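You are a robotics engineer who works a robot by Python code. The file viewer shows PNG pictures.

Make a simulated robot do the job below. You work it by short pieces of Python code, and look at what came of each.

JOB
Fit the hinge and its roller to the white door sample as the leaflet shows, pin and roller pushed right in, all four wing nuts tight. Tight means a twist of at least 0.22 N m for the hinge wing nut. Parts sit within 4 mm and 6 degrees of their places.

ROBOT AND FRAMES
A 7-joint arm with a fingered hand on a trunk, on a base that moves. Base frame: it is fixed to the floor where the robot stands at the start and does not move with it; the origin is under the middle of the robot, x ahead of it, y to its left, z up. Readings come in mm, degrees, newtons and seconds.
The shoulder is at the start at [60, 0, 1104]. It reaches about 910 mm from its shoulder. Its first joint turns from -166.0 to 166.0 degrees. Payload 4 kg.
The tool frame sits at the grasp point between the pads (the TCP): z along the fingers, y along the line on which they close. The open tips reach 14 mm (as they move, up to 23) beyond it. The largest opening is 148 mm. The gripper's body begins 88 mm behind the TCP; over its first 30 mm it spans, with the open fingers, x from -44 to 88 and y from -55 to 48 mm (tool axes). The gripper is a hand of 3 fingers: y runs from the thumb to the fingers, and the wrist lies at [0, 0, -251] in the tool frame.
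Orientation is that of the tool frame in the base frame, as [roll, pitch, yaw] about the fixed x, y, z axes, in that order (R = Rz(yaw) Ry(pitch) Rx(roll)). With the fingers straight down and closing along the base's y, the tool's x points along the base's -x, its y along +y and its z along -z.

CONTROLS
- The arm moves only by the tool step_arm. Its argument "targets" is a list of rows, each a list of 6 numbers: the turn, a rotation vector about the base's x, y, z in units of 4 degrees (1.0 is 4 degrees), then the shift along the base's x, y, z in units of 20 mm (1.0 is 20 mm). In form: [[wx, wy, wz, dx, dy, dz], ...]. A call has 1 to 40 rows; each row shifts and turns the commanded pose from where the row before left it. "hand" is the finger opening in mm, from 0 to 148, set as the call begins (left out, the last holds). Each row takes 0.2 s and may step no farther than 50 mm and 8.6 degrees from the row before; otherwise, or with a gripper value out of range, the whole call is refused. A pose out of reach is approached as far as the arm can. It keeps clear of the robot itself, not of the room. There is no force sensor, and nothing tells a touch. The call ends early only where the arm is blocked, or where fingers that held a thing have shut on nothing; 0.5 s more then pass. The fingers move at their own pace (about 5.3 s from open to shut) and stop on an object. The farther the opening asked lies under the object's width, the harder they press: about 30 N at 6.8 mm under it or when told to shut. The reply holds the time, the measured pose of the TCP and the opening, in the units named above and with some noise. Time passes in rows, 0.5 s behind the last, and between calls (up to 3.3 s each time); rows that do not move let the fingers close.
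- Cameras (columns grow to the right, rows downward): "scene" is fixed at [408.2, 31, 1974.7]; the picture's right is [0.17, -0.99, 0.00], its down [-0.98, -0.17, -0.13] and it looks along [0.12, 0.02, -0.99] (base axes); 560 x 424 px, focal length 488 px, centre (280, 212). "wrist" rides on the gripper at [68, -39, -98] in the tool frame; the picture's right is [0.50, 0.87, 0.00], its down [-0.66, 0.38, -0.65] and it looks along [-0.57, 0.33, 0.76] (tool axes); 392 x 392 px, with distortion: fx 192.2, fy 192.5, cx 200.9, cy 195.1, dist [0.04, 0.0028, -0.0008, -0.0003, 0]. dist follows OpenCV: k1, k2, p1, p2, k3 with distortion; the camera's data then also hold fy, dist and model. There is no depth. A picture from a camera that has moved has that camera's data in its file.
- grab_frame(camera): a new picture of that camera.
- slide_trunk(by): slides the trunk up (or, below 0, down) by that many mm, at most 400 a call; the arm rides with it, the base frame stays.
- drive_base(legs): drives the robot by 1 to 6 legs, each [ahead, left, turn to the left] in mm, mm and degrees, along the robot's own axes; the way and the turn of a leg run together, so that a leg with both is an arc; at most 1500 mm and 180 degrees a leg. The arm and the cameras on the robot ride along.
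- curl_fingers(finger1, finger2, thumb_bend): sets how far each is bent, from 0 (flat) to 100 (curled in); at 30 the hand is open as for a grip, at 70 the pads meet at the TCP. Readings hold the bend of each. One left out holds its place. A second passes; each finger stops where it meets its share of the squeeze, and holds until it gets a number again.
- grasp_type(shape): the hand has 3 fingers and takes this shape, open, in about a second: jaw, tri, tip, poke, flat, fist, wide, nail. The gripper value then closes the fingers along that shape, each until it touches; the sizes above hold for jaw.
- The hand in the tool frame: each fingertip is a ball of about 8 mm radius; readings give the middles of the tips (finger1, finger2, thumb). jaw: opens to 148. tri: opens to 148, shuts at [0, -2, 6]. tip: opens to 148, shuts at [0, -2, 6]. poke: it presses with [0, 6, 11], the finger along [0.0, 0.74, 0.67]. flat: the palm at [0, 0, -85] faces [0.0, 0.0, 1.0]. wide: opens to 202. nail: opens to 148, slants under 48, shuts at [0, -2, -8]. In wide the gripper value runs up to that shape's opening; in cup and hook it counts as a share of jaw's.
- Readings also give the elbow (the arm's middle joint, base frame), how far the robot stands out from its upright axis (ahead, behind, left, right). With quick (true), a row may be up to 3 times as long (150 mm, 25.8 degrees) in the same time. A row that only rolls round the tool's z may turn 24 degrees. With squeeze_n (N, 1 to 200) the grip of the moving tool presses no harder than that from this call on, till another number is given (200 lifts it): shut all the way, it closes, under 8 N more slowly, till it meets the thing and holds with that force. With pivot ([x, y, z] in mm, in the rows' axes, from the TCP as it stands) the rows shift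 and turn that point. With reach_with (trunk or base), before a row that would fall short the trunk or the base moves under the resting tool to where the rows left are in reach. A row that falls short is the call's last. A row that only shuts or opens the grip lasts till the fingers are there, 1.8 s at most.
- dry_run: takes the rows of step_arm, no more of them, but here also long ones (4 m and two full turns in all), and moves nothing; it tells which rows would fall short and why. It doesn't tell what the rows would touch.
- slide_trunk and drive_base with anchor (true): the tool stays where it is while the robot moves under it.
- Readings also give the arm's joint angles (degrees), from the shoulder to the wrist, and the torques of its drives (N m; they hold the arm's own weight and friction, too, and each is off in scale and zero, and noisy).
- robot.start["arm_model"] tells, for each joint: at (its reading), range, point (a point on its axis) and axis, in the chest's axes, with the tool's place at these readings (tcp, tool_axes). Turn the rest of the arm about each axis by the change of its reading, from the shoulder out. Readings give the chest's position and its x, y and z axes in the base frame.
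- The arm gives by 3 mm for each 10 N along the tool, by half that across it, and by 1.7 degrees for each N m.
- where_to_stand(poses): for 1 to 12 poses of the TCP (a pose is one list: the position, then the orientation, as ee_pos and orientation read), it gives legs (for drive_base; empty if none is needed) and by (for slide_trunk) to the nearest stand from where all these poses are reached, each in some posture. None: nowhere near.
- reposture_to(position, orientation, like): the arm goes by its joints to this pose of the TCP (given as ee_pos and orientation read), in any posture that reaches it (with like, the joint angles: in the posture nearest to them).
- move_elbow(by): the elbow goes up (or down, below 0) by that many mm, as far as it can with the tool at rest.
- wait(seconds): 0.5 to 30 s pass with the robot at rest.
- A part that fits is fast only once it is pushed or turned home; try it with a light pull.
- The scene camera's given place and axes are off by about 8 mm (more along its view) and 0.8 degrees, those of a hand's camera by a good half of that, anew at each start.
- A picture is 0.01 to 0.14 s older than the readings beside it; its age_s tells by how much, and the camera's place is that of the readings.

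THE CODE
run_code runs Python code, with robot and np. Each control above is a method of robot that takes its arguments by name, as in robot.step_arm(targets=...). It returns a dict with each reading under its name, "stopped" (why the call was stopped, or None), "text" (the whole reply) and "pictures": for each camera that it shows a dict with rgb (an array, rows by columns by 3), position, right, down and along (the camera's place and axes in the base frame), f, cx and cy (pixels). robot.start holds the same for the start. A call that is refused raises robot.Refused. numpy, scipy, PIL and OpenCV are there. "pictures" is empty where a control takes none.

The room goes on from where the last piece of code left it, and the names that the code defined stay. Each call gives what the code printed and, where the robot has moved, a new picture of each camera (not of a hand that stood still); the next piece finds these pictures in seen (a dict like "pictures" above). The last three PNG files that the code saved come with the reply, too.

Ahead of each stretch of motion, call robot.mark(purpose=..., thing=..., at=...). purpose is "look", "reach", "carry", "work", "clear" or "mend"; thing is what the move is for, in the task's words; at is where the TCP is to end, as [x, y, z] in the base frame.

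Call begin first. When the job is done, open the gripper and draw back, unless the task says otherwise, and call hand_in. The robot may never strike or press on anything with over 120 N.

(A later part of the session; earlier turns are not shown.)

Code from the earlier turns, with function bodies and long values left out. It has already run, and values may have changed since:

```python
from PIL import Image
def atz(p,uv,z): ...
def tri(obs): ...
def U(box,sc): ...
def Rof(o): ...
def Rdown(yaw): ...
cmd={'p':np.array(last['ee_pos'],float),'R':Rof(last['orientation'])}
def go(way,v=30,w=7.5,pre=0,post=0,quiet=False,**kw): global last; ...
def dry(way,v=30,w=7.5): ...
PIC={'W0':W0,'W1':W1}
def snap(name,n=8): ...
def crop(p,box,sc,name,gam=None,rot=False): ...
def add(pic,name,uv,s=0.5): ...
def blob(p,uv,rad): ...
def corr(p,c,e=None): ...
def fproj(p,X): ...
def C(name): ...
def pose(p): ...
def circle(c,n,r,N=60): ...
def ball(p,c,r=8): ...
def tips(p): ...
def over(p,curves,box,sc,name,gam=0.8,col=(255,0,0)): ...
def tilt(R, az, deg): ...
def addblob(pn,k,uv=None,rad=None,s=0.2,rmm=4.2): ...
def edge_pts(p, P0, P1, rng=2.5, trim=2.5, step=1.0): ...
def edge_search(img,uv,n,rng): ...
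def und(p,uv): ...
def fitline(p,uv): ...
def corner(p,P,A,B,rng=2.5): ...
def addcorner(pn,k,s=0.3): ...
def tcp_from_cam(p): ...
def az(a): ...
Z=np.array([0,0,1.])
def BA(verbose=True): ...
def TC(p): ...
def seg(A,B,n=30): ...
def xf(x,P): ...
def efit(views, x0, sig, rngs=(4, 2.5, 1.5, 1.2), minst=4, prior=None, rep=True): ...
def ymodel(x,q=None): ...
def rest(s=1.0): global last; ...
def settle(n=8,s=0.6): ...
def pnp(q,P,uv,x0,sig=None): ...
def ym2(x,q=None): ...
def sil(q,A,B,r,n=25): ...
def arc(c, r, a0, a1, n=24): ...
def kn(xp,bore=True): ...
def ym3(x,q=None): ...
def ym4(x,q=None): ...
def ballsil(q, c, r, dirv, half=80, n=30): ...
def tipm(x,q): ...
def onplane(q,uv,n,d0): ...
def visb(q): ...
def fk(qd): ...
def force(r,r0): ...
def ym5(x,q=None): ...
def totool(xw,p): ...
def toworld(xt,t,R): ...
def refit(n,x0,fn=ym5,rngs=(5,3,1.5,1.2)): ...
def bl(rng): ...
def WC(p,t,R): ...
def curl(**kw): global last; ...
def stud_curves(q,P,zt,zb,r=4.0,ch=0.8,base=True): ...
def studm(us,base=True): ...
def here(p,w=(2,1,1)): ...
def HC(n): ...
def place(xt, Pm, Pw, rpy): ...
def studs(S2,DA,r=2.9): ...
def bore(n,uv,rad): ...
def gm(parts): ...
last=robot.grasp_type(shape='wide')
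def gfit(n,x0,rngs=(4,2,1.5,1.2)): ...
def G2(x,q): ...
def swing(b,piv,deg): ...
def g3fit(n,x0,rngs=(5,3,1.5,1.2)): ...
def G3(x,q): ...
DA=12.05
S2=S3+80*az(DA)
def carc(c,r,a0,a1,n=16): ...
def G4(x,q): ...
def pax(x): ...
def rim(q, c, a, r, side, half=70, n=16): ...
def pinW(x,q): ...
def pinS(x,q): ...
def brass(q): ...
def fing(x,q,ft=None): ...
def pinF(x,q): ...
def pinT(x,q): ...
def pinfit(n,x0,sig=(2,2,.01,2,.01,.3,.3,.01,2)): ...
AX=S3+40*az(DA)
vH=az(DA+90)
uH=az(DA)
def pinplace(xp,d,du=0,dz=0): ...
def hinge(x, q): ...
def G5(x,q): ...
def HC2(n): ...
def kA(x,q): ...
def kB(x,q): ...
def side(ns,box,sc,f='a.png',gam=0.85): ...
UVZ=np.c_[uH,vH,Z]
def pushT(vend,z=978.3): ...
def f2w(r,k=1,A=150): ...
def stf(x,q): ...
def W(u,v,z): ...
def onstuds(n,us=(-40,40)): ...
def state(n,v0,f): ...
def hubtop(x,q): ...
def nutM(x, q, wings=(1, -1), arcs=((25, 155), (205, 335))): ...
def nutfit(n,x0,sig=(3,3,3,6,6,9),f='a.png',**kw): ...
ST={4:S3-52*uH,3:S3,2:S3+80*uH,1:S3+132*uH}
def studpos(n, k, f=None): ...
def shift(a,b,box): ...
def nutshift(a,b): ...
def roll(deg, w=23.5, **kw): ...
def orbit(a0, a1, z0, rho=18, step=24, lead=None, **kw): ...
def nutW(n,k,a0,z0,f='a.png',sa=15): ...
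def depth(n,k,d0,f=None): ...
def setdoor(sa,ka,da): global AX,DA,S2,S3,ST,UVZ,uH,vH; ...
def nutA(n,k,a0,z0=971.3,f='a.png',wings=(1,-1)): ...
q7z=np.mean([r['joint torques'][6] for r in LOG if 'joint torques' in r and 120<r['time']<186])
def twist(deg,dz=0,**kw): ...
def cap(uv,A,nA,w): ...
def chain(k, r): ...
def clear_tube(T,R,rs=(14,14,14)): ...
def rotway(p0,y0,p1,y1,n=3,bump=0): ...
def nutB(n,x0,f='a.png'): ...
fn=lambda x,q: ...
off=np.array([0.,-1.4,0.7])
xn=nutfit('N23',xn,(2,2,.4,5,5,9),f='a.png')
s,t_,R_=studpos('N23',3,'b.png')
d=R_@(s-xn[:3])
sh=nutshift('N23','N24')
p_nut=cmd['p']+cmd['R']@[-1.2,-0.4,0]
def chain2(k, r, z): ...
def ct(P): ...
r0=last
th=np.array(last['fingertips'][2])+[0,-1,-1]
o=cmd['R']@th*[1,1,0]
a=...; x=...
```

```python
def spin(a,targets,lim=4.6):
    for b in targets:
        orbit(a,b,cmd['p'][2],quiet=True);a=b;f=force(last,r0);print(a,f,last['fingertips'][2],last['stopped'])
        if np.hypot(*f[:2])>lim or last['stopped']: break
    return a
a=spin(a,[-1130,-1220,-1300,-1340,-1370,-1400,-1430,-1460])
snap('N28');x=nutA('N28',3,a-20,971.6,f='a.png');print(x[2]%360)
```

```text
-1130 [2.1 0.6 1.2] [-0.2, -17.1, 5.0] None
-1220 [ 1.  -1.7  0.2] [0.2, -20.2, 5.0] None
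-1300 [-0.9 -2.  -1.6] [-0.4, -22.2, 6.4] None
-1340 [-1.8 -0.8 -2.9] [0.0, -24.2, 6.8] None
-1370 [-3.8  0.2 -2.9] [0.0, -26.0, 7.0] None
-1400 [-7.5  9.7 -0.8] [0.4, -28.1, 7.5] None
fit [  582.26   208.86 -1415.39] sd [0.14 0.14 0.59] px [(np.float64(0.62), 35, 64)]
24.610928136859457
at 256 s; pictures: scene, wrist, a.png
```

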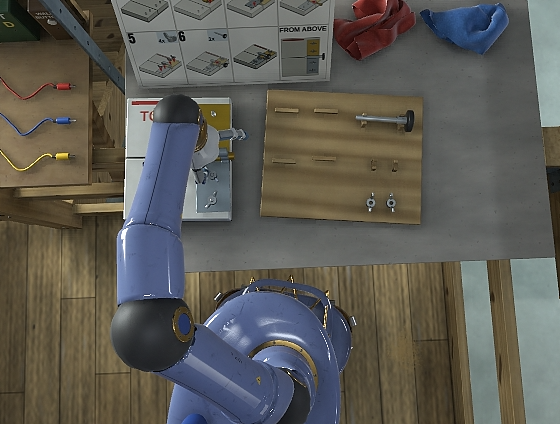

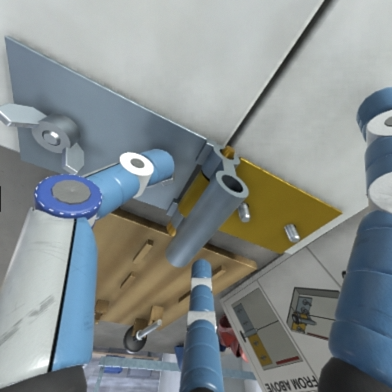

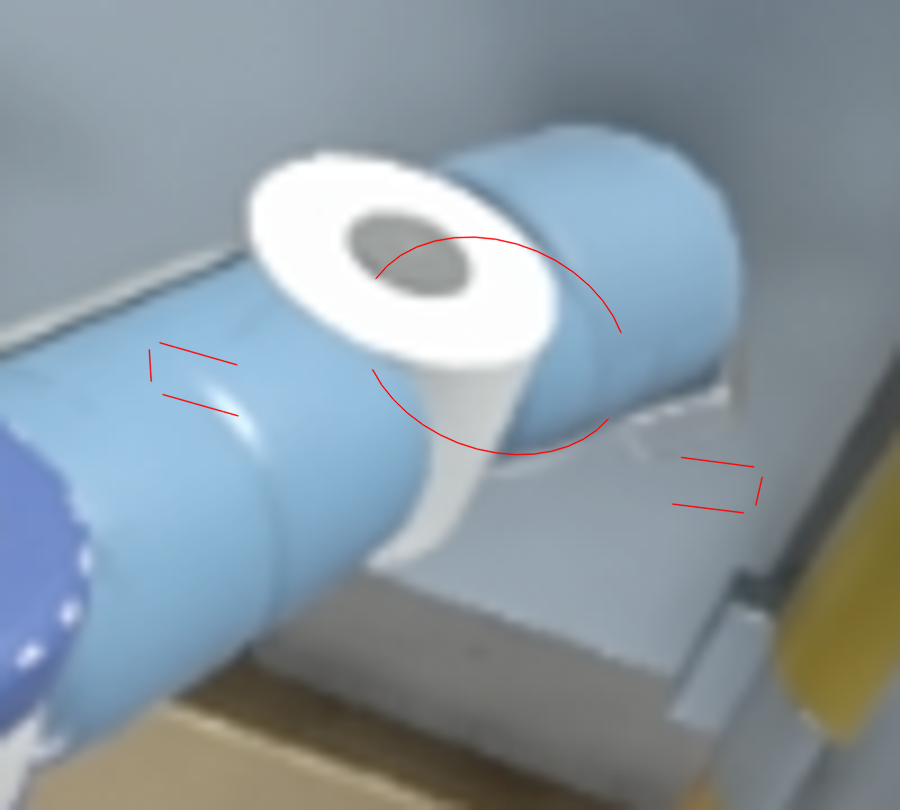

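```python
def tw(k,yaw,z,tl=8,sh=0):
    away=DA+(180 if k in (3,4) else 0);R=tilt(Rdown(yaw),away,tl)
    return np.r_[ST[k][:2],z]-(R@[0,0,4.5])*[1,1,0]+sh-off,R
setdoor(np.array([581.0,207.5,985]),3,10.0)
p=cmd['p']+11*az(135);T,R=tw(3,-20,1014)
robot.mark(purpose='work',thing='wing nut',at=list(map(float,tw(3,-20,985)[0])))
go([(p,None,6),(p+20*Z,None,10),(p+46*Z-12*uH,Rdown(85),13),(T+26*Z,tilt(Rdown(-5),DA+180,7),20,8.5),(T,R,9)],hand=30,post=1);r0=last;snap('N29');x=nutA('N29',3,44,971.6,f='a.png')
for y in (-18,-22,-26,-50,-56,-62): print(y,[clear_tube(tw(3,y,985.5)[0]+off,tw(3,y,985.5)[1],(r,r,r)).round(1) for r in (23,13)])
```

```text
time:260.6 | ee_pos:[581.0, 207.6, 1012.2] | orientation:[-175.9, -6.8, -20.6] | finger_gap:28.8 | bend:[62.0, 62.0, 62.0] | fingertips:[[18.3, 12.1, 6.7], [-20.5, 11.7, 6.0], [-0.5, -23.2, 6.4]] | joint angles:[-87.7, 38.2, -78.2, 110.6, 43.9, 59.2, 102.6] | joint torques:[0.04, -10.61, -5.13, -6.29, -0.01, -0.19, -0.06] | stopped:None
  err [ 0.62 -1.19 -1.1 ] [ 0.12  0.09 -0.35]
fit [583.6  208.51  42.78] sd [0.12 0.13 0.51] px [(np.float64(0.57), 48, 64)]
-18 [array([ 2.6, 52.8,  8.3]), array([ 7.1, 43.3, 12.3])]
-22 [array([ 5.4, 52.8,  6.1]), array([ 9.1, 43.3, 10.5])]
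-26 [array([ 8.3, 52.6,  4.1]), array([11.3, 43.3,  8.8])]
-50 [array([25.5, 49.7, -5.3]), array([24.9, 41.5,  1.2])]
-56 [array([29.4, 48.3, -6.8]), array([28.2, 40.7,  0.1])]
-62 [array([33. , 46.8, -7.9]), array([31. , 39.9, -0.9])]
at 261 s; pictures: scene, wrist, a.png
```

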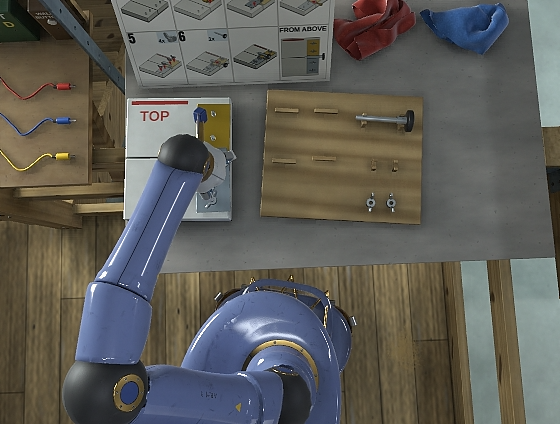

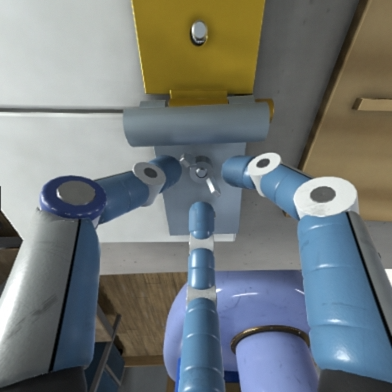

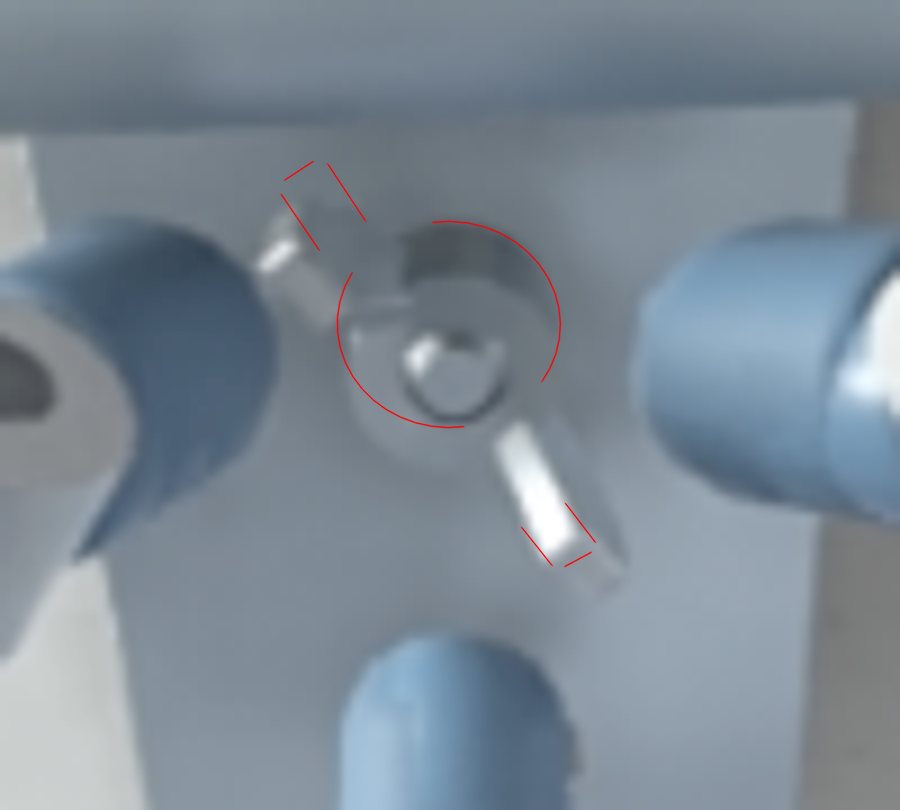

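```python
def pick(n,k,cuv,w1,w2):
    q=HC(n);c=fproj(q,np.array([ST[k]]))[0].round().astype(int);u=U((c[0]-50,c[1]-40),9)
    s=atz(q,u(*cuv),985);A=atz(q,u(*w1),992.8);B=atz(q,u(*w2),992.8);a=np.degrees(np.arctan2(*(A-B)[1::-1]));print(s,(A+B)/2,np.linalg.norm(A-B),a);return s,a
s,wa=pick('N29',3,(456,378),(277,256),(603,586));t_,R_=here(PIC['N29']);print(t_-cmd['p'])
q=HC('N29');fn=lambda x,q:[circle(ST[2]+[x[0],x[1],0],Z,2.9,24)];x=efit([(q,fn)],[0,0],[2,2],rngs=(3,1.5,1))
over(q,studs(S2,DA)+[circle(s,Z,2.9)],(110,0,300,240),5,'a.png')
def wingpts(k,a): return np.array([np.r_[ST[k][:2],971.6]+s_*r*az(a)+z*Z for s_ in (1,-1) for r,z in ((13.5,22),(17,21.7),(20,21.2),(21,15.5),(18,10))])
def cw(T,R,rs,P): return [round(float(np.linalg.norm((chain(k,rs)@R.T+T)[:,None]-P[None],axis=2).min()-2-9),1) for k in range(3)]
for y in (-14,-18,-22,-26):
    for tl in (4,8):
        T,R=tw(3,y,985.5,tl,2.5*az(135));print(y,tl,'s4 wing',cw(T+off,R,22,wingpts(4,-18.5)),cw(T+off,R,14,wingpts(4,-18.5)),'own',cw(T+off+9*Z,R,23,wingpts(3,wa)),'tube',clear_tube(T+off,R,(22,)*3).round(1))
```

```text
[579.98 207.27 985.  ] [579.08 207.61 992.8 ] 39.18920358253398 51.088656539995206
[ 1.19 -1.15 -0.7 ]
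fit [-1.08  0.36] sd [0.07 0.08] px [(np.float64(0.32), 21, 24)]
-14 4 s4 wing [35.7, -6.3, 42.0] [30.6, -2.4, 35.2] own [13.9, 5.6, 1.8] tube [-0.4 52.5 10. ]
-14 8 s4 wing [35.5, -6.1, 41.9] [30.4, -3.6, 35.1] own [13.7, 5.5, 1.7] tube [ 2.  53.  12.4]
-18 4 s4 wing [34.5, -3.8, 42.7] [29.7, -0.7, 35.7] own [13.0, 7.1, 0.4] tube [ 2.1 52.6  7.6]
-18 8 s4 wing [34.3, -3.6, 42.6] [29.6, -1.9, 35.6] own [12.8, 6.9, 0.3] tube [ 4.3 53.1 10.1]
-22 4 s4 wing [33.3, -1.2, 43.4] [28.8, 1.0, 36.2] own [12.0, 8.5, -1.0] tube [ 4.7 52.6  5.3]
-22 8 s4 wing [33.1, -1.0, 43.2] [28.7, -0.0, 36.0] own [11.9, 8.4, -1.1] tube [ 6.9 53.1  8. ]
-26 4 s4 wing [32.0, 1.4, 43.9] [27.9, 2.9, 36.6] own [11.1, 9.9, -2.3] tube [ 7.6 52.5  3.2]
-26 8 s4 wing [31.9, 1.5, 43.8] [27.8, 2.1, 36.4] own [11.0, 9.8, -2.4] tube [ 9.5 53.   5.9]
at 261 s; pictures: a.png
```

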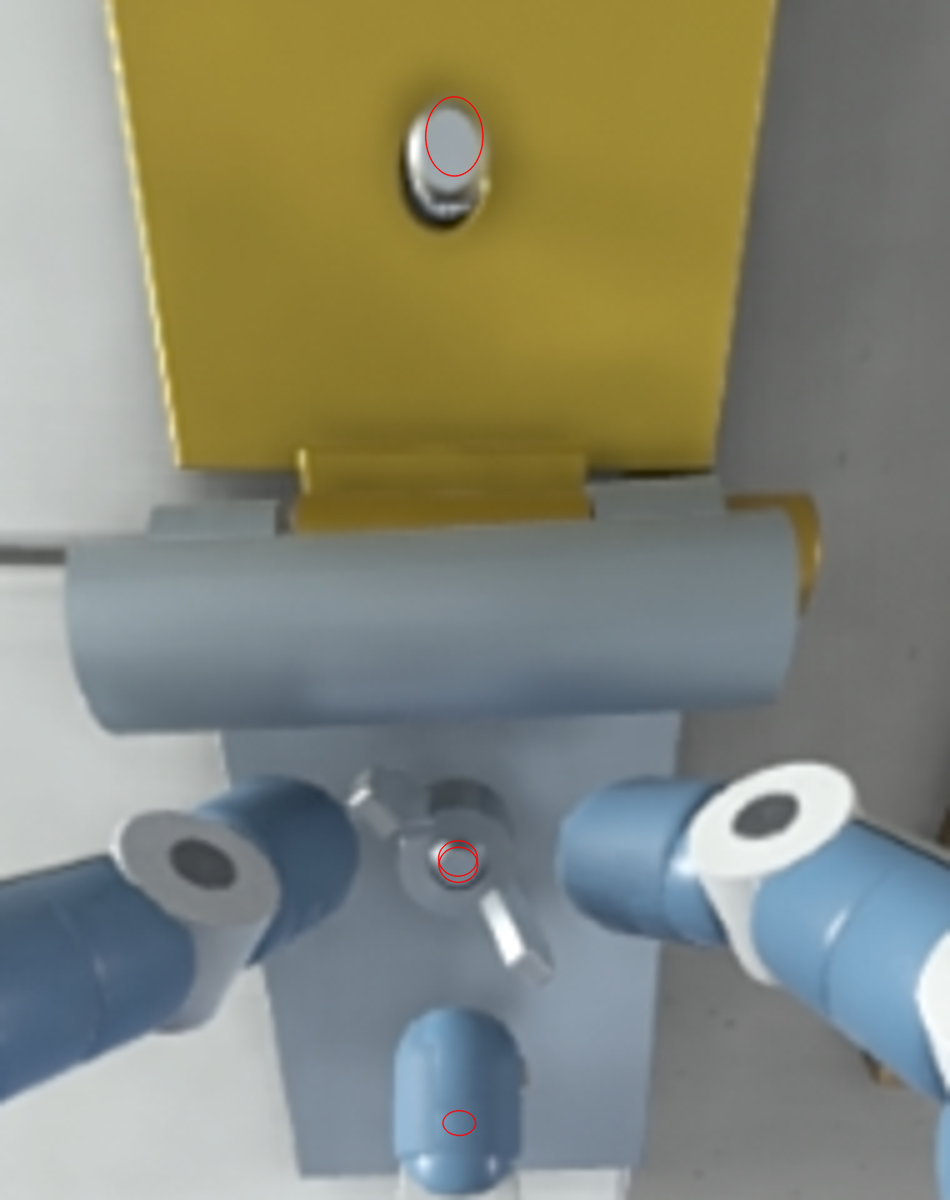

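```python
off=np.array([0.8,-1.2,0.2]);setdoor(np.array([579.8,207.4,985]),3,10.2)
T,R=tw(3,-19,987.3,6,4*az(120))
go([(T+20*Z,R,4),(T+8*Z,None,6),(T,None,4)]);f=force(last,r0);print(f);snap('N30')
if np.abs(f).max()<3.5:
    r0=last;T2,R2=tw(3,-16,986.3,6,1.0*az(130))
    go([(T2,R2,.6),(T2-2*Z,None,.7)],hand=6,squeeze_n=30);print(force(last,r0))
snap('N31');side(['N30','N31'],(140,130,270,240),6)
```

```text
time:262.2 | ee_pos:[576.3, 211.0, 986.4] | orientation:[-177.0, -5.0, -19.2] | finger_gap:29.1 | bend:[62.0, 62.0, 62.0] | fingertips:[[18.3, 12.1, 6.7], [-20.3, 10.9, 6.3], [-0.5, -23.2, 6.4]] | joint angles:[-85.1, 39.8, -74.1, 111.4, 45.7, 58.2, 100.7] | joint torques:[0.69, -9.72, -4.33, -5.93, 0.18, -0.24, -0.04] | stopped:None
  err [-0.24 -0.98 -0.7 ] [ 0.14  0.2  -0.06]
[-0.7 -0.8  3.5]
at 262 s; pictures: scene, wrist, a.png
```

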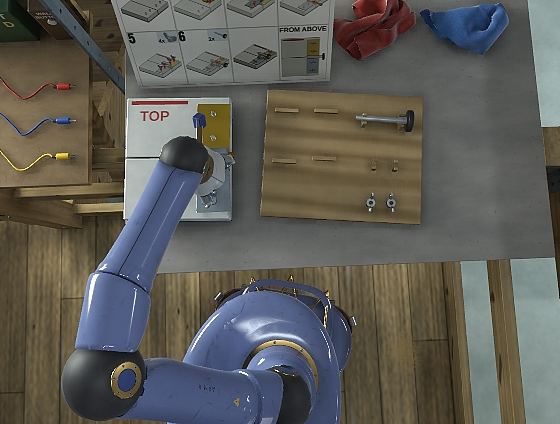

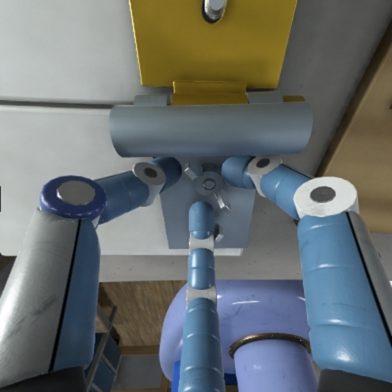

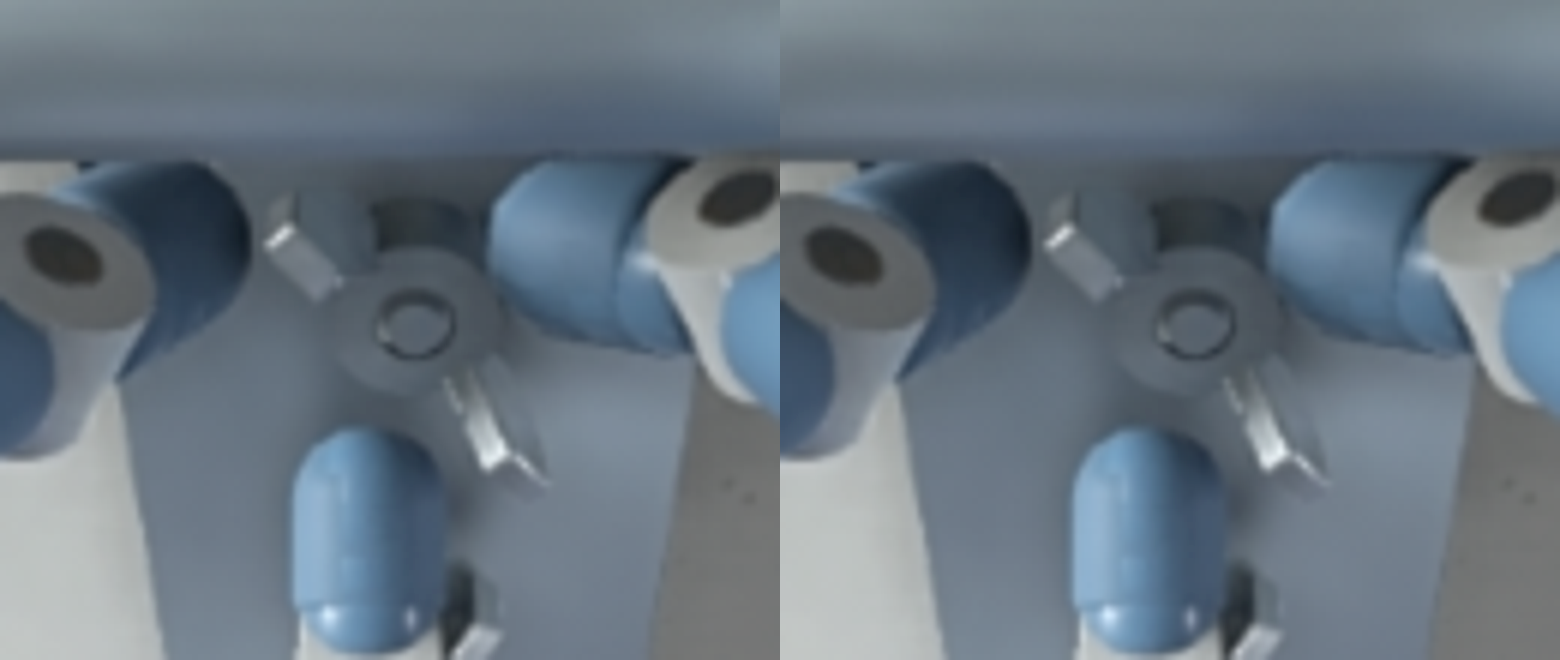

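```python
T2,R2=tw(3,-16,987.3,6,1.2*az(130))
go([(T2,R2,.7),(T2-2.5*Z,None,.7)],hand=6,squeeze_n=30);print(force(last,r0));snap('N31')
def twist2(k,yaw,dz=0,tl=6,dxy=0):
    go([(cmd['p']+dz*Z+dxy,tw(k,yaw,0,tl)[1],3,5)],quiet=True)
    tq=last['joint torques'][6]-q7z;print('yaw',yaw,'torque',round(tq,3),force(last,r0),last['fingertips'],last['stopped']);return tq
for y in (-26,-35,-42):
    if twist2(3,y)>0.33: break
snap('N32');x=nutA('N32',3,y+76,971.6,f='b.png');side(['N31','N32'],(140,130,270,240),6)
```

```text
time:264.3 | ee_pos:[577.1, 209.0, 985.8] | orientation:[-177.1, -4.8, -16.5] | finger_gap:23.3 | bend:[66.0, 70.0, 65.0] | fingertips:[[14.6, 8.2, 3.9], [-10.0, 4.0, 1.1], [-0.4, -10.5, 1.6]] | joint angles:[-83.9, 39.4, -73.0, 111.1, 45.3, 58.0, 97.9] | joint torques:[1.6, -10.37, -5.49, -4.33, -0.66, -0.38, -0.05] | stopped:None
  err [-0.67 -0.44  1.2 ] [ 0.4   0.49 -0.35]
[-0.6  3.1  3.2]
yaw -26 torque 0.142 [-1.9  4.3  3.2] [[15.7, 6.1, 4.1], [-9.0, 4.7, 0.5], [-0.4, -10.5, 1.6]] None
yaw -35 torque 0.242 [-1.2  4.5  2. ] [[17.2, 5.3, 3.4], [-7.7, 4.9, 1.1], [-0.4, -10.5, 1.6]] None
yaw -42 torque 0.262 [-2.4  5.4  3.1] [[17.2, 5.3, 3.4], [-7.7, 4.9, 1.1], [-0.4, -10.5, 1.6]] None
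fit [579.   208.8   34.83] sd [0.15 0.13 0.35] px [(np.float64(0.66), 44, 64)]
at 267 s; pictures: scene, wrist, b.png, a.png
```

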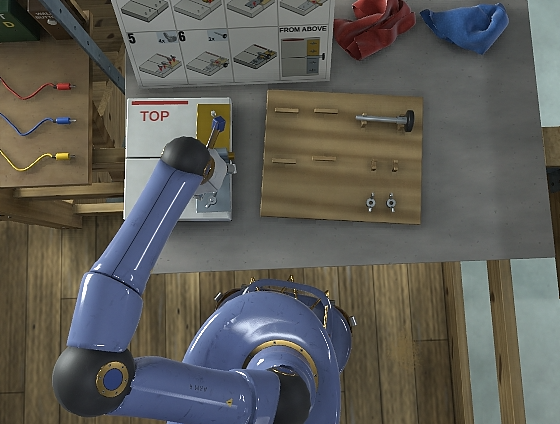

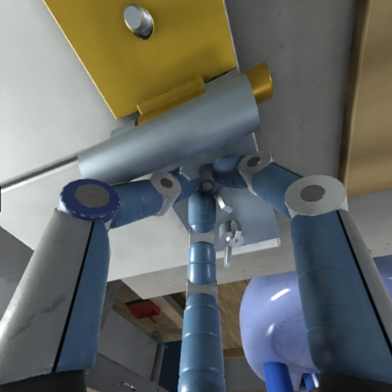

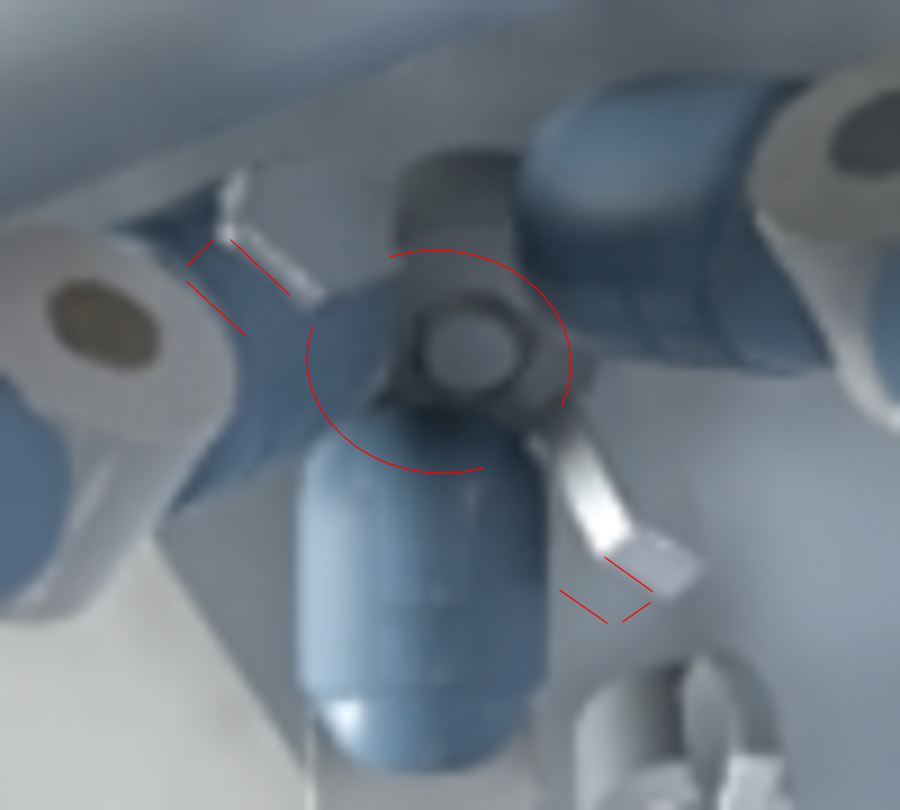

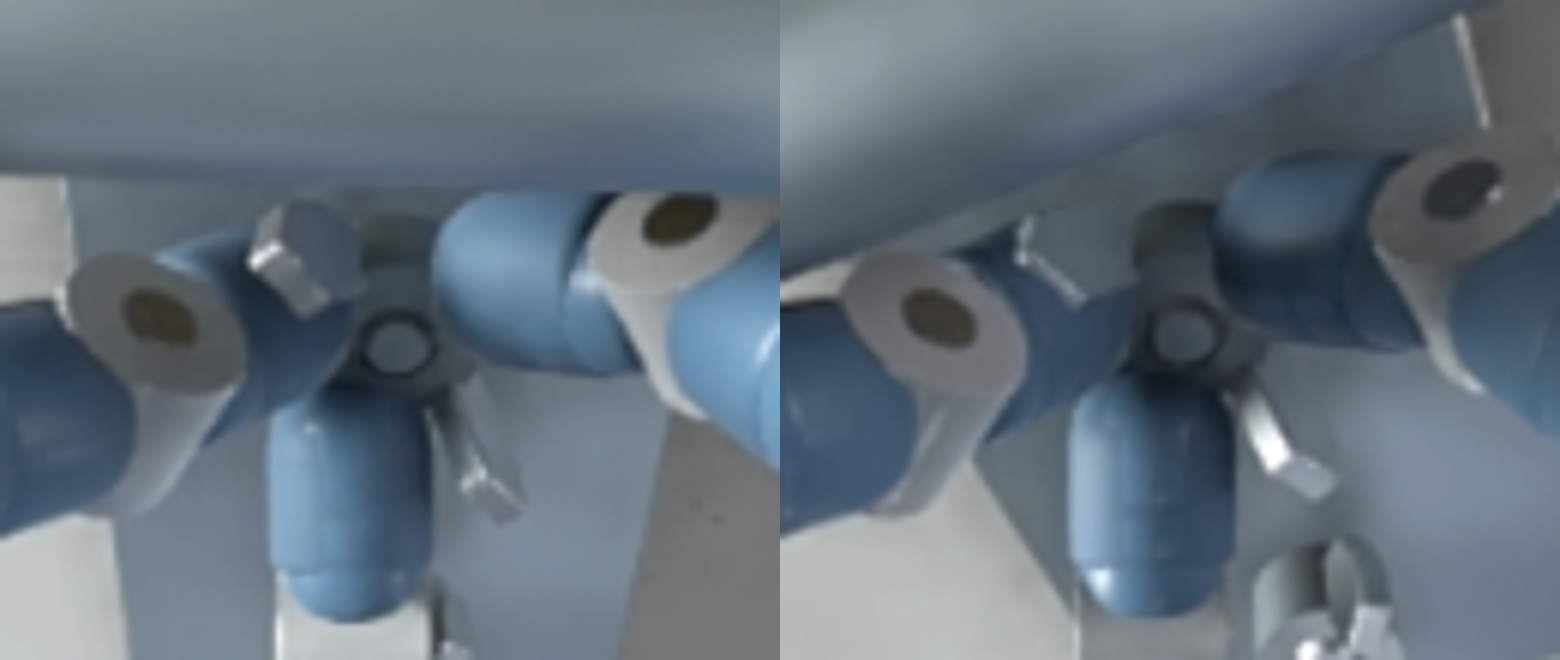

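```python
twist2(3,-47,-0.5);twist2(3,-52,-0.3)
snap('N33');q=HC('N33');c=fproj(q,np.array([ST[3]]))[0].round().astype(int);crop(q,(c[0]-50,c[1]-40,c[0]+50,c[1]+50),9,'b.png',0.7)
print(clear_tube(np.array(last['ee_pos']),cmd['R'],(17,9,10.5)))
```

```text
yaw -47 torque 0.422 [-4.8  4.8  3.2] [[10.9, 13.2, 2.5], [-6.5, 3.9, 0.3], [-0.2, -12.2, 1.8]] None
yaw -52 torque 0.612 [-6.1  5.5  4.9] [[12.8, 11.1, 3.9], [-5.1, 3.5, 0.4], [-0.5, -11.9, 3.3]] None
[27.99 39.87  3.46]
at 268 s; pictures: scene, wrist, b.png
```

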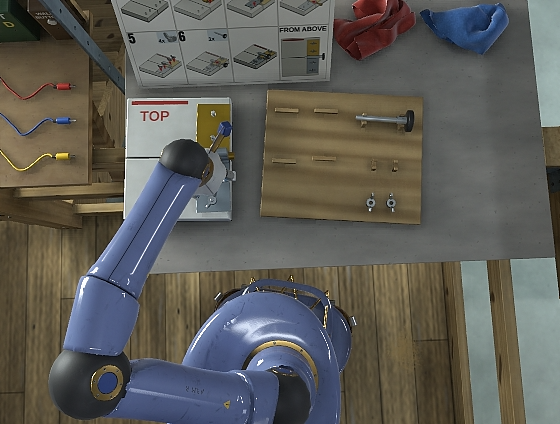

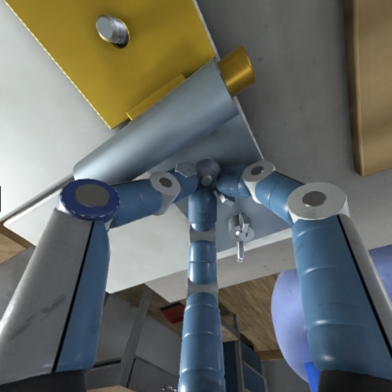

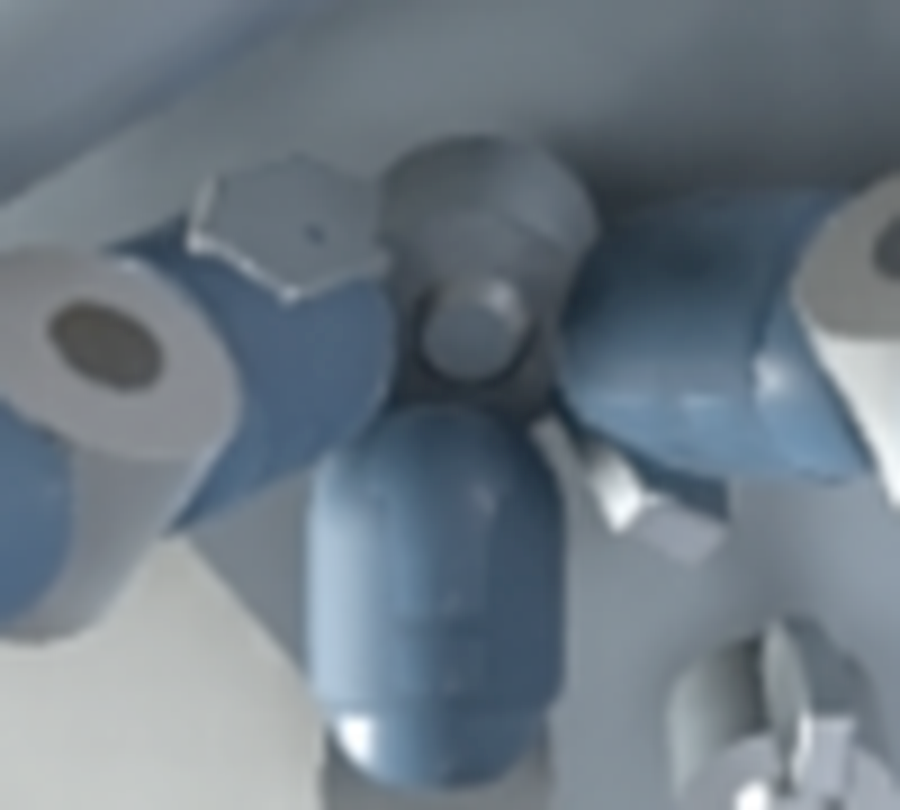

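```python
robot.mark(purpose='clear',thing='wing nut',at=list(map(float,tw(3,-28,1018)[0])))
T,R=tw(3,-30,989,6,2.5*az(125))
go([(cmd['p']+1.5*Z,tw(3,-36,0,6)[1],3,5.5),(T,R,1.5),(T+10*Z,None,4),(T+30*Z-2*uH,None,10)],hand=30);snap('N34');print(force(last,r0))
q=HC('N34');c=fproj(q,np.array([ST[3]]))[0].round().astype(int);crop(q,(c[0]-50,c[1]-40,c[0]+50,c[1]+50),9,'b.png',0.7)
fn=lambda x,q:[circle(ST[2]+[x[0],x[1],0],Z,2.9,24)];x=efit([(q,fn)],[0,0],[2,2],rngs=(3,1.5,1));print(here(PIC['N34'])[0]-cmd['p'])
```

```text
time:271.1 | ee_pos:[575.9, 210.2, 1018.4] | orientation:[-176.0, -4.2, -30.7] | finger_gap:28.8 | bend:[62.0, 63.0, 62.0] | fingertips:[[19.1, 10.7, 5.3], [-18.6, 10.6, 6.6], [-0.1, -22.6, 6.0]] | joint angles:[-88.0, 39.3, -79.6, 109.4, 44.3, 63.0, 112.6] | joint torques:[0.11, -10.87, -5.35, -5.89, -0.03, -0.02, -0.05] | stopped:None
  err [ 0.77 -0.01 -0.4 ] [ 0.29  0.27 -0.54]
[ 0.7  0.1 -0.5]
fit [0.71 0.67] sd [0.08 0.17] px [(np.float64(0.73), 21, 24)]
[ 0.5  -0.35 -0.56]
at 271 s; pictures: scene, wrist, b.png
```

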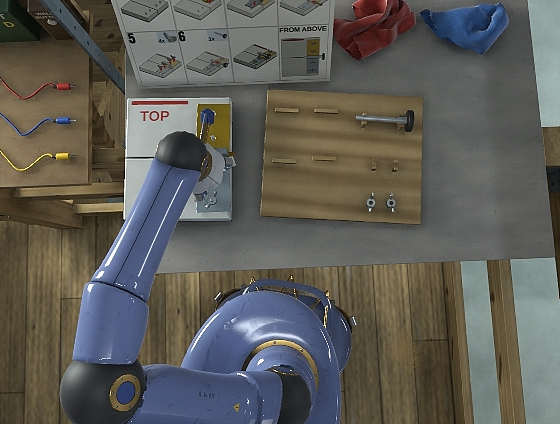

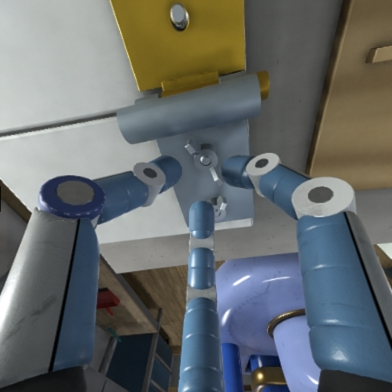

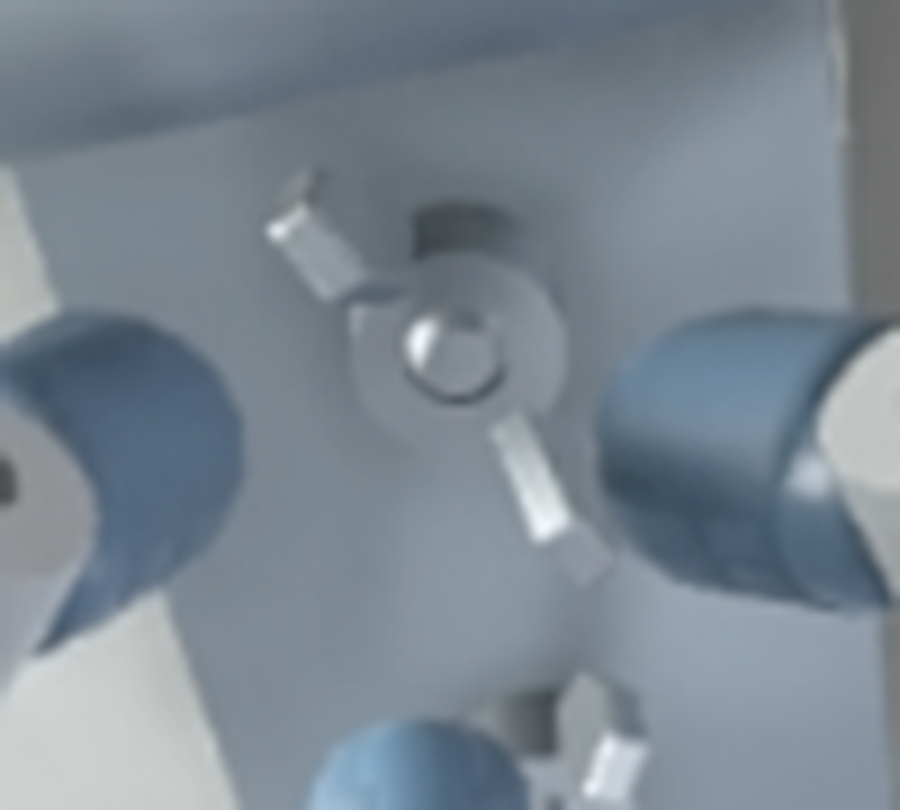

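```python
pick('N34',3,(458,356),(287,223),(599,570))
pick('N33',3,(475,338),(178,258),(712,543))
pick('N32',3,(472,353),(212,248),(684,582))
# first nut, same hand reading
def wing_auto(n,k,c0,a0,f):
    q=HC(n);fn=lambda x,q: nutM(np.r_[x[:2],971.6,0,0,x[2]],q)[1:]
    x=efit([(q,fn)],np.r_[c0,a0],[1,1,8],rngs=(1.5,1.2,1),minst=3);c=fproj(q,np.array([np.r_[c0,985]]))[0].round().astype(int);return over(q,fn(x,q),(c[0]-30,c[1]-25,c[0]+30,c[1]+35),9,f,0.7)
ims=[wing_auto('N34',3,[579.5,207],39,None),wing_auto('N29',3,[579.6,207.4],51,None),wing_auto('N20',4,[529,198.6],-18.5,None)]
Image.fromarray(np.hstack(ims)).save('a.png')
```

```text
[580.42 207.34 985.  ] [579.55 207.7  992.8 ] 39.25745370350283 39.66956635430567
[581.5  205.15 985.  ] [581.33 206.08 992.8 ] 39.857570627350356 39.114598520148455
[580.71 206.08 985.  ] [580.22 206.63 992.8 ] 39.84844370498764 39.7069449703036
fit [579.68 207.49  39.43] sd [0.1  0.09 0.34] px [(np.float64(0.24), 58, 64)]
fit [579.18 207.24  51.77] sd [0.1  0.12 0.49] px [(np.float64(0.46), 58, 64)]
fit [529.05 198.47 -18.52] sd [0.12 0.09 0.36] px [(np.float64(0.33), 55, 64)]
at 271 s; pictures: a.png
```

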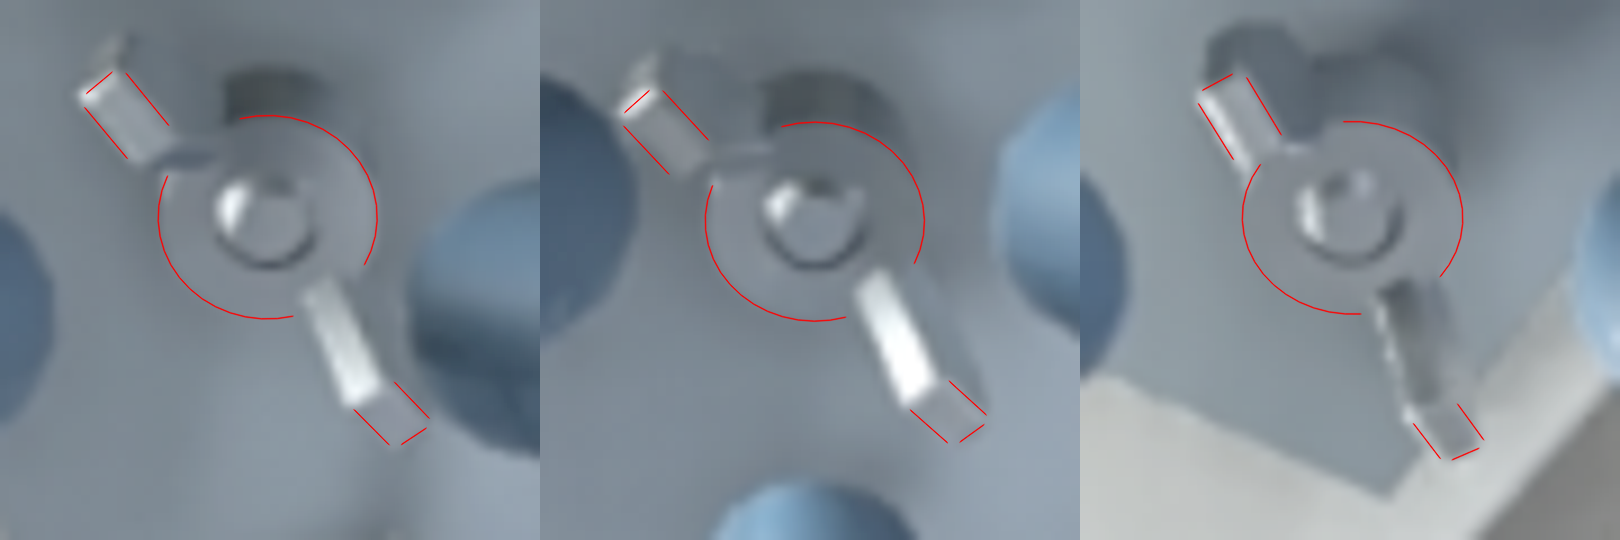

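```python
for n,s,wa in (('N18',[528.69,197.9],-15.2),('N19',[528.78,198.0],-19.8),('N32',[580.4,206.4],39.7),('N33',[581.4,205.6],39.1)):
    t_,R_=here(PIC[n]);r=PIC[n]['r'];F=np.array(r['fingertips'])@R_.T+t_-np.r_[s,971.6];B=np.c_[az(wa),az(wa+90),Z]
    print(n,'tips in nut frame',(F@B).round(1).tolist(),'stud in tool',((np.r_[s,981]-t_)@R_).round(1),round(r['joint torques'][6]-q7z,2))
q=HC('N33');x=efit([(q,hinge)],np.r_[AX+1.5*vH,12,28.7,9.6],[3,3,.01,2,.01,.3],rngs=(5,2,1.2));print((x[:3]-AX)@UVZ)
t_,R_=here(PIC['N33']);qt=TC(PIC['N33'])
D=cap((164.5,183),-90,0,9.5);P=cap((89,197.5),-90,0,11);print(D,P)
pts=np.linspace([0,-D[0],D[1]],[0,-P[0],P[1]],10)@R_.T+t_-x[:3]-28.7*Z;print(np.hypot(pts@az(x[3]),pts[:,2])-9.6)
over(q,hinge(x,q),(50,100,290,260),6,'a.png')
```

```text
N18 tips in nut frame [[-0.4, -12.7, 7.7], [-7.5, 9.6, 9.5], [14.0, 5.6, 9.7]] stud in tool [2.5 1.7 2.8] 0.32
N19 tips in nut frame [[8.9, -7.3, 17.4], [4.7, 17.1, 18.1], [24.0, 12.1, 18.4]] stud in tool [ 6.7 12.9 11.5] 0.29
N32 tips in nut frame [[-1.2, -13.7, 10.6], [-4.8, 11.1, 11.5], [11.5, 6.3, 12.8]] stud in tool [3.8 2.1 4.1] 0.26
N33 tips in nut frame [[-11.1, -6.5, 9.4], [-3.9, 11.6, 12.8], [11.7, 7.0, 11.7]] stud in tool [6.4 0.  4.7] 0.61
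fit [620.33 214.45 980.3   12.37  28.7    9.58] sd [0.02 0.06 0.01 0.05 0.01 0.02] px [(np.float64(0.36), 88, 100)]
[ 1.14 -0.24 -0.  ]
[ 25.22 -20.76] [ 48.35 -45.8 ]
[13.78 11.98 10.66  9.94  9.86 10.44 11.63 13.33 15.43 17.85]
at 271 s; pictures: a.png
```

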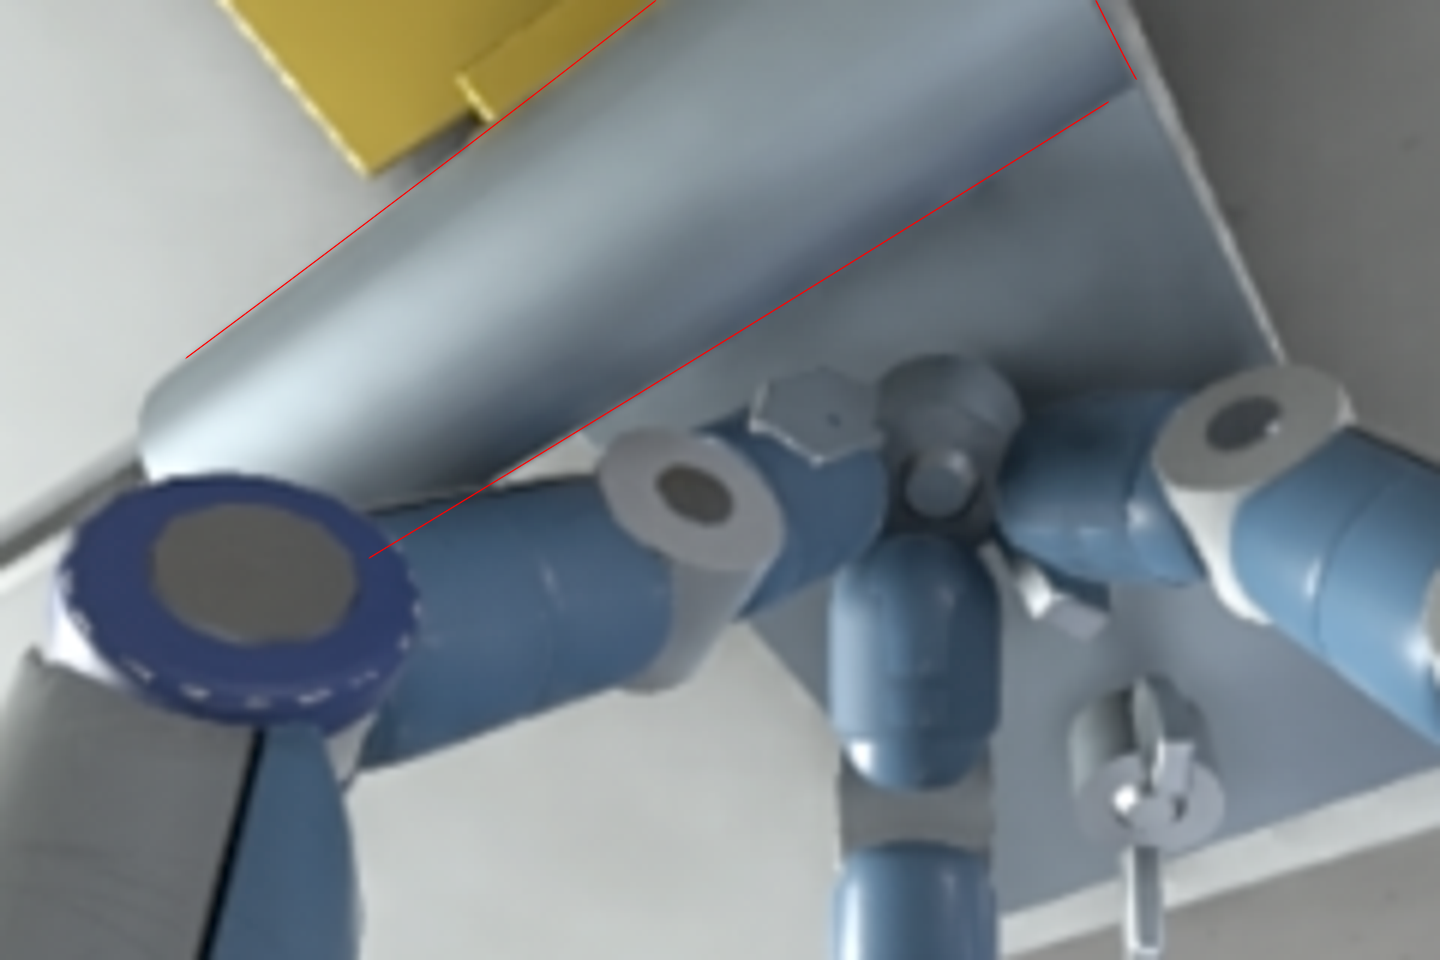

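```python
def tubeclear(n):
    q=HC(n);x=efit([(q,hinge)],np.r_[AX+1*vH,12,28.7,9.6],[3,3,.01,2,.01,.3],rngs=(5,2,1.2),rep=False);t_,R_=here(PIC[n])
    pts=np.linspace([0,-D[0],D[1]],[0,-P[0],P[1]],10)@R_.T+t_-x[:3]-28.7*Z;return round(float((np.hypot(pts@az(x[3]),pts[:,2])-9.6).min()-9.86),1)
print('clearance at the 0.26 step',tubeclear('N32'))
robot.mark(purpose='mend',thing='wing nut',at=list(map(float,tw(3,-36,985)[0])))
r0=last
T,R=tw(3,-24,988.3,7.5,2.0*az(125))
go([(T+20*Z,R,6),(T+8*Z,None,6),(T,None,4)]);f=force(last,r0);print(f)
if np.abs(f).max()<5:
    T2,R2=tw(3,-24,987.6,7.5,0.5*az(200))
    go([(T2,R2,.6),(T2-3*Z,None,.8)],hand=6,squeeze_n=30);print(force(last,r0));snap('N35')
    twist2(3,-36,-0.5,7.5,2.5*az(-60));snap('N36');print(tubeclear('N36'))
    ims=[]
    for n in ('N35','N36'):
        q=HC(n);c=fproj(q,np.array([ST[3]]))[0].round().astype(int);ims.append(over(q,[],(c[0]-50,c[1]-40,c[0]+50,c[1]+50),9,None,0.7))
    Image.fromarray(ims[1]).save('a.png')
```

```text
clearance at the 0.26 step 0.1
time:272.7 | ee_pos:[577.6, 209.4, 988.3] | orientation:[-176.0, -5.9, -24.7] | finger_gap:29.3 | bend:[62.0, 62.0, 62.0] | fingertips:[[19.1, 10.7, 5.3], [-20.1, 12.2, 5.7], [-0.1, -22.6, 6.0]] | joint angles:[-86.5, 40.4, -75.9, 112.4, 47.0, 57.4, 104.8] | joint torques:[-0.07, -10.51, -5.46, -5.97, 0.05, -0.09, -0.1] | stopped:None
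  err [ 0.33 -0.73  0.2 ] [-0.09  0.37 -0.5 ]
[-0.4 -0.3  0.3]
time:274.9 | ee_pos:[576.3, 207.7, 988.8] | orientation:[-176.0, -6.2, -24.5] | finger_gap:19.9 | bend:[69.0, 71.0, 66.0] | fingertips:[[12.1, 4.5, 3.1], [-9.7, 2.4, 2.3], [-0.9, -9.4, 1.6]] | joint angles:[-86.6, 40.4, -76.1, 112.4, 46.8, 57.3, 104.6] | joint torques:[0.72, -7.73, -2.71, -3.85, 0.44, -0.69, 0.07] | stopped:None
  err [-1.65 -0.62  4.4 ] [-0.21  0.09 -0.3 ]
[-4.9 -1.9 14.7]
yaw -36 torque 0.262 [-10.2   3.7  15.6] [[13.8, 3.7, 3.4], [-8.7, 2.0, 1.6], [-0.6, -9.8, 0.6]] None
6.7
at 276 s; pictures: scene, wrist, a.png
```

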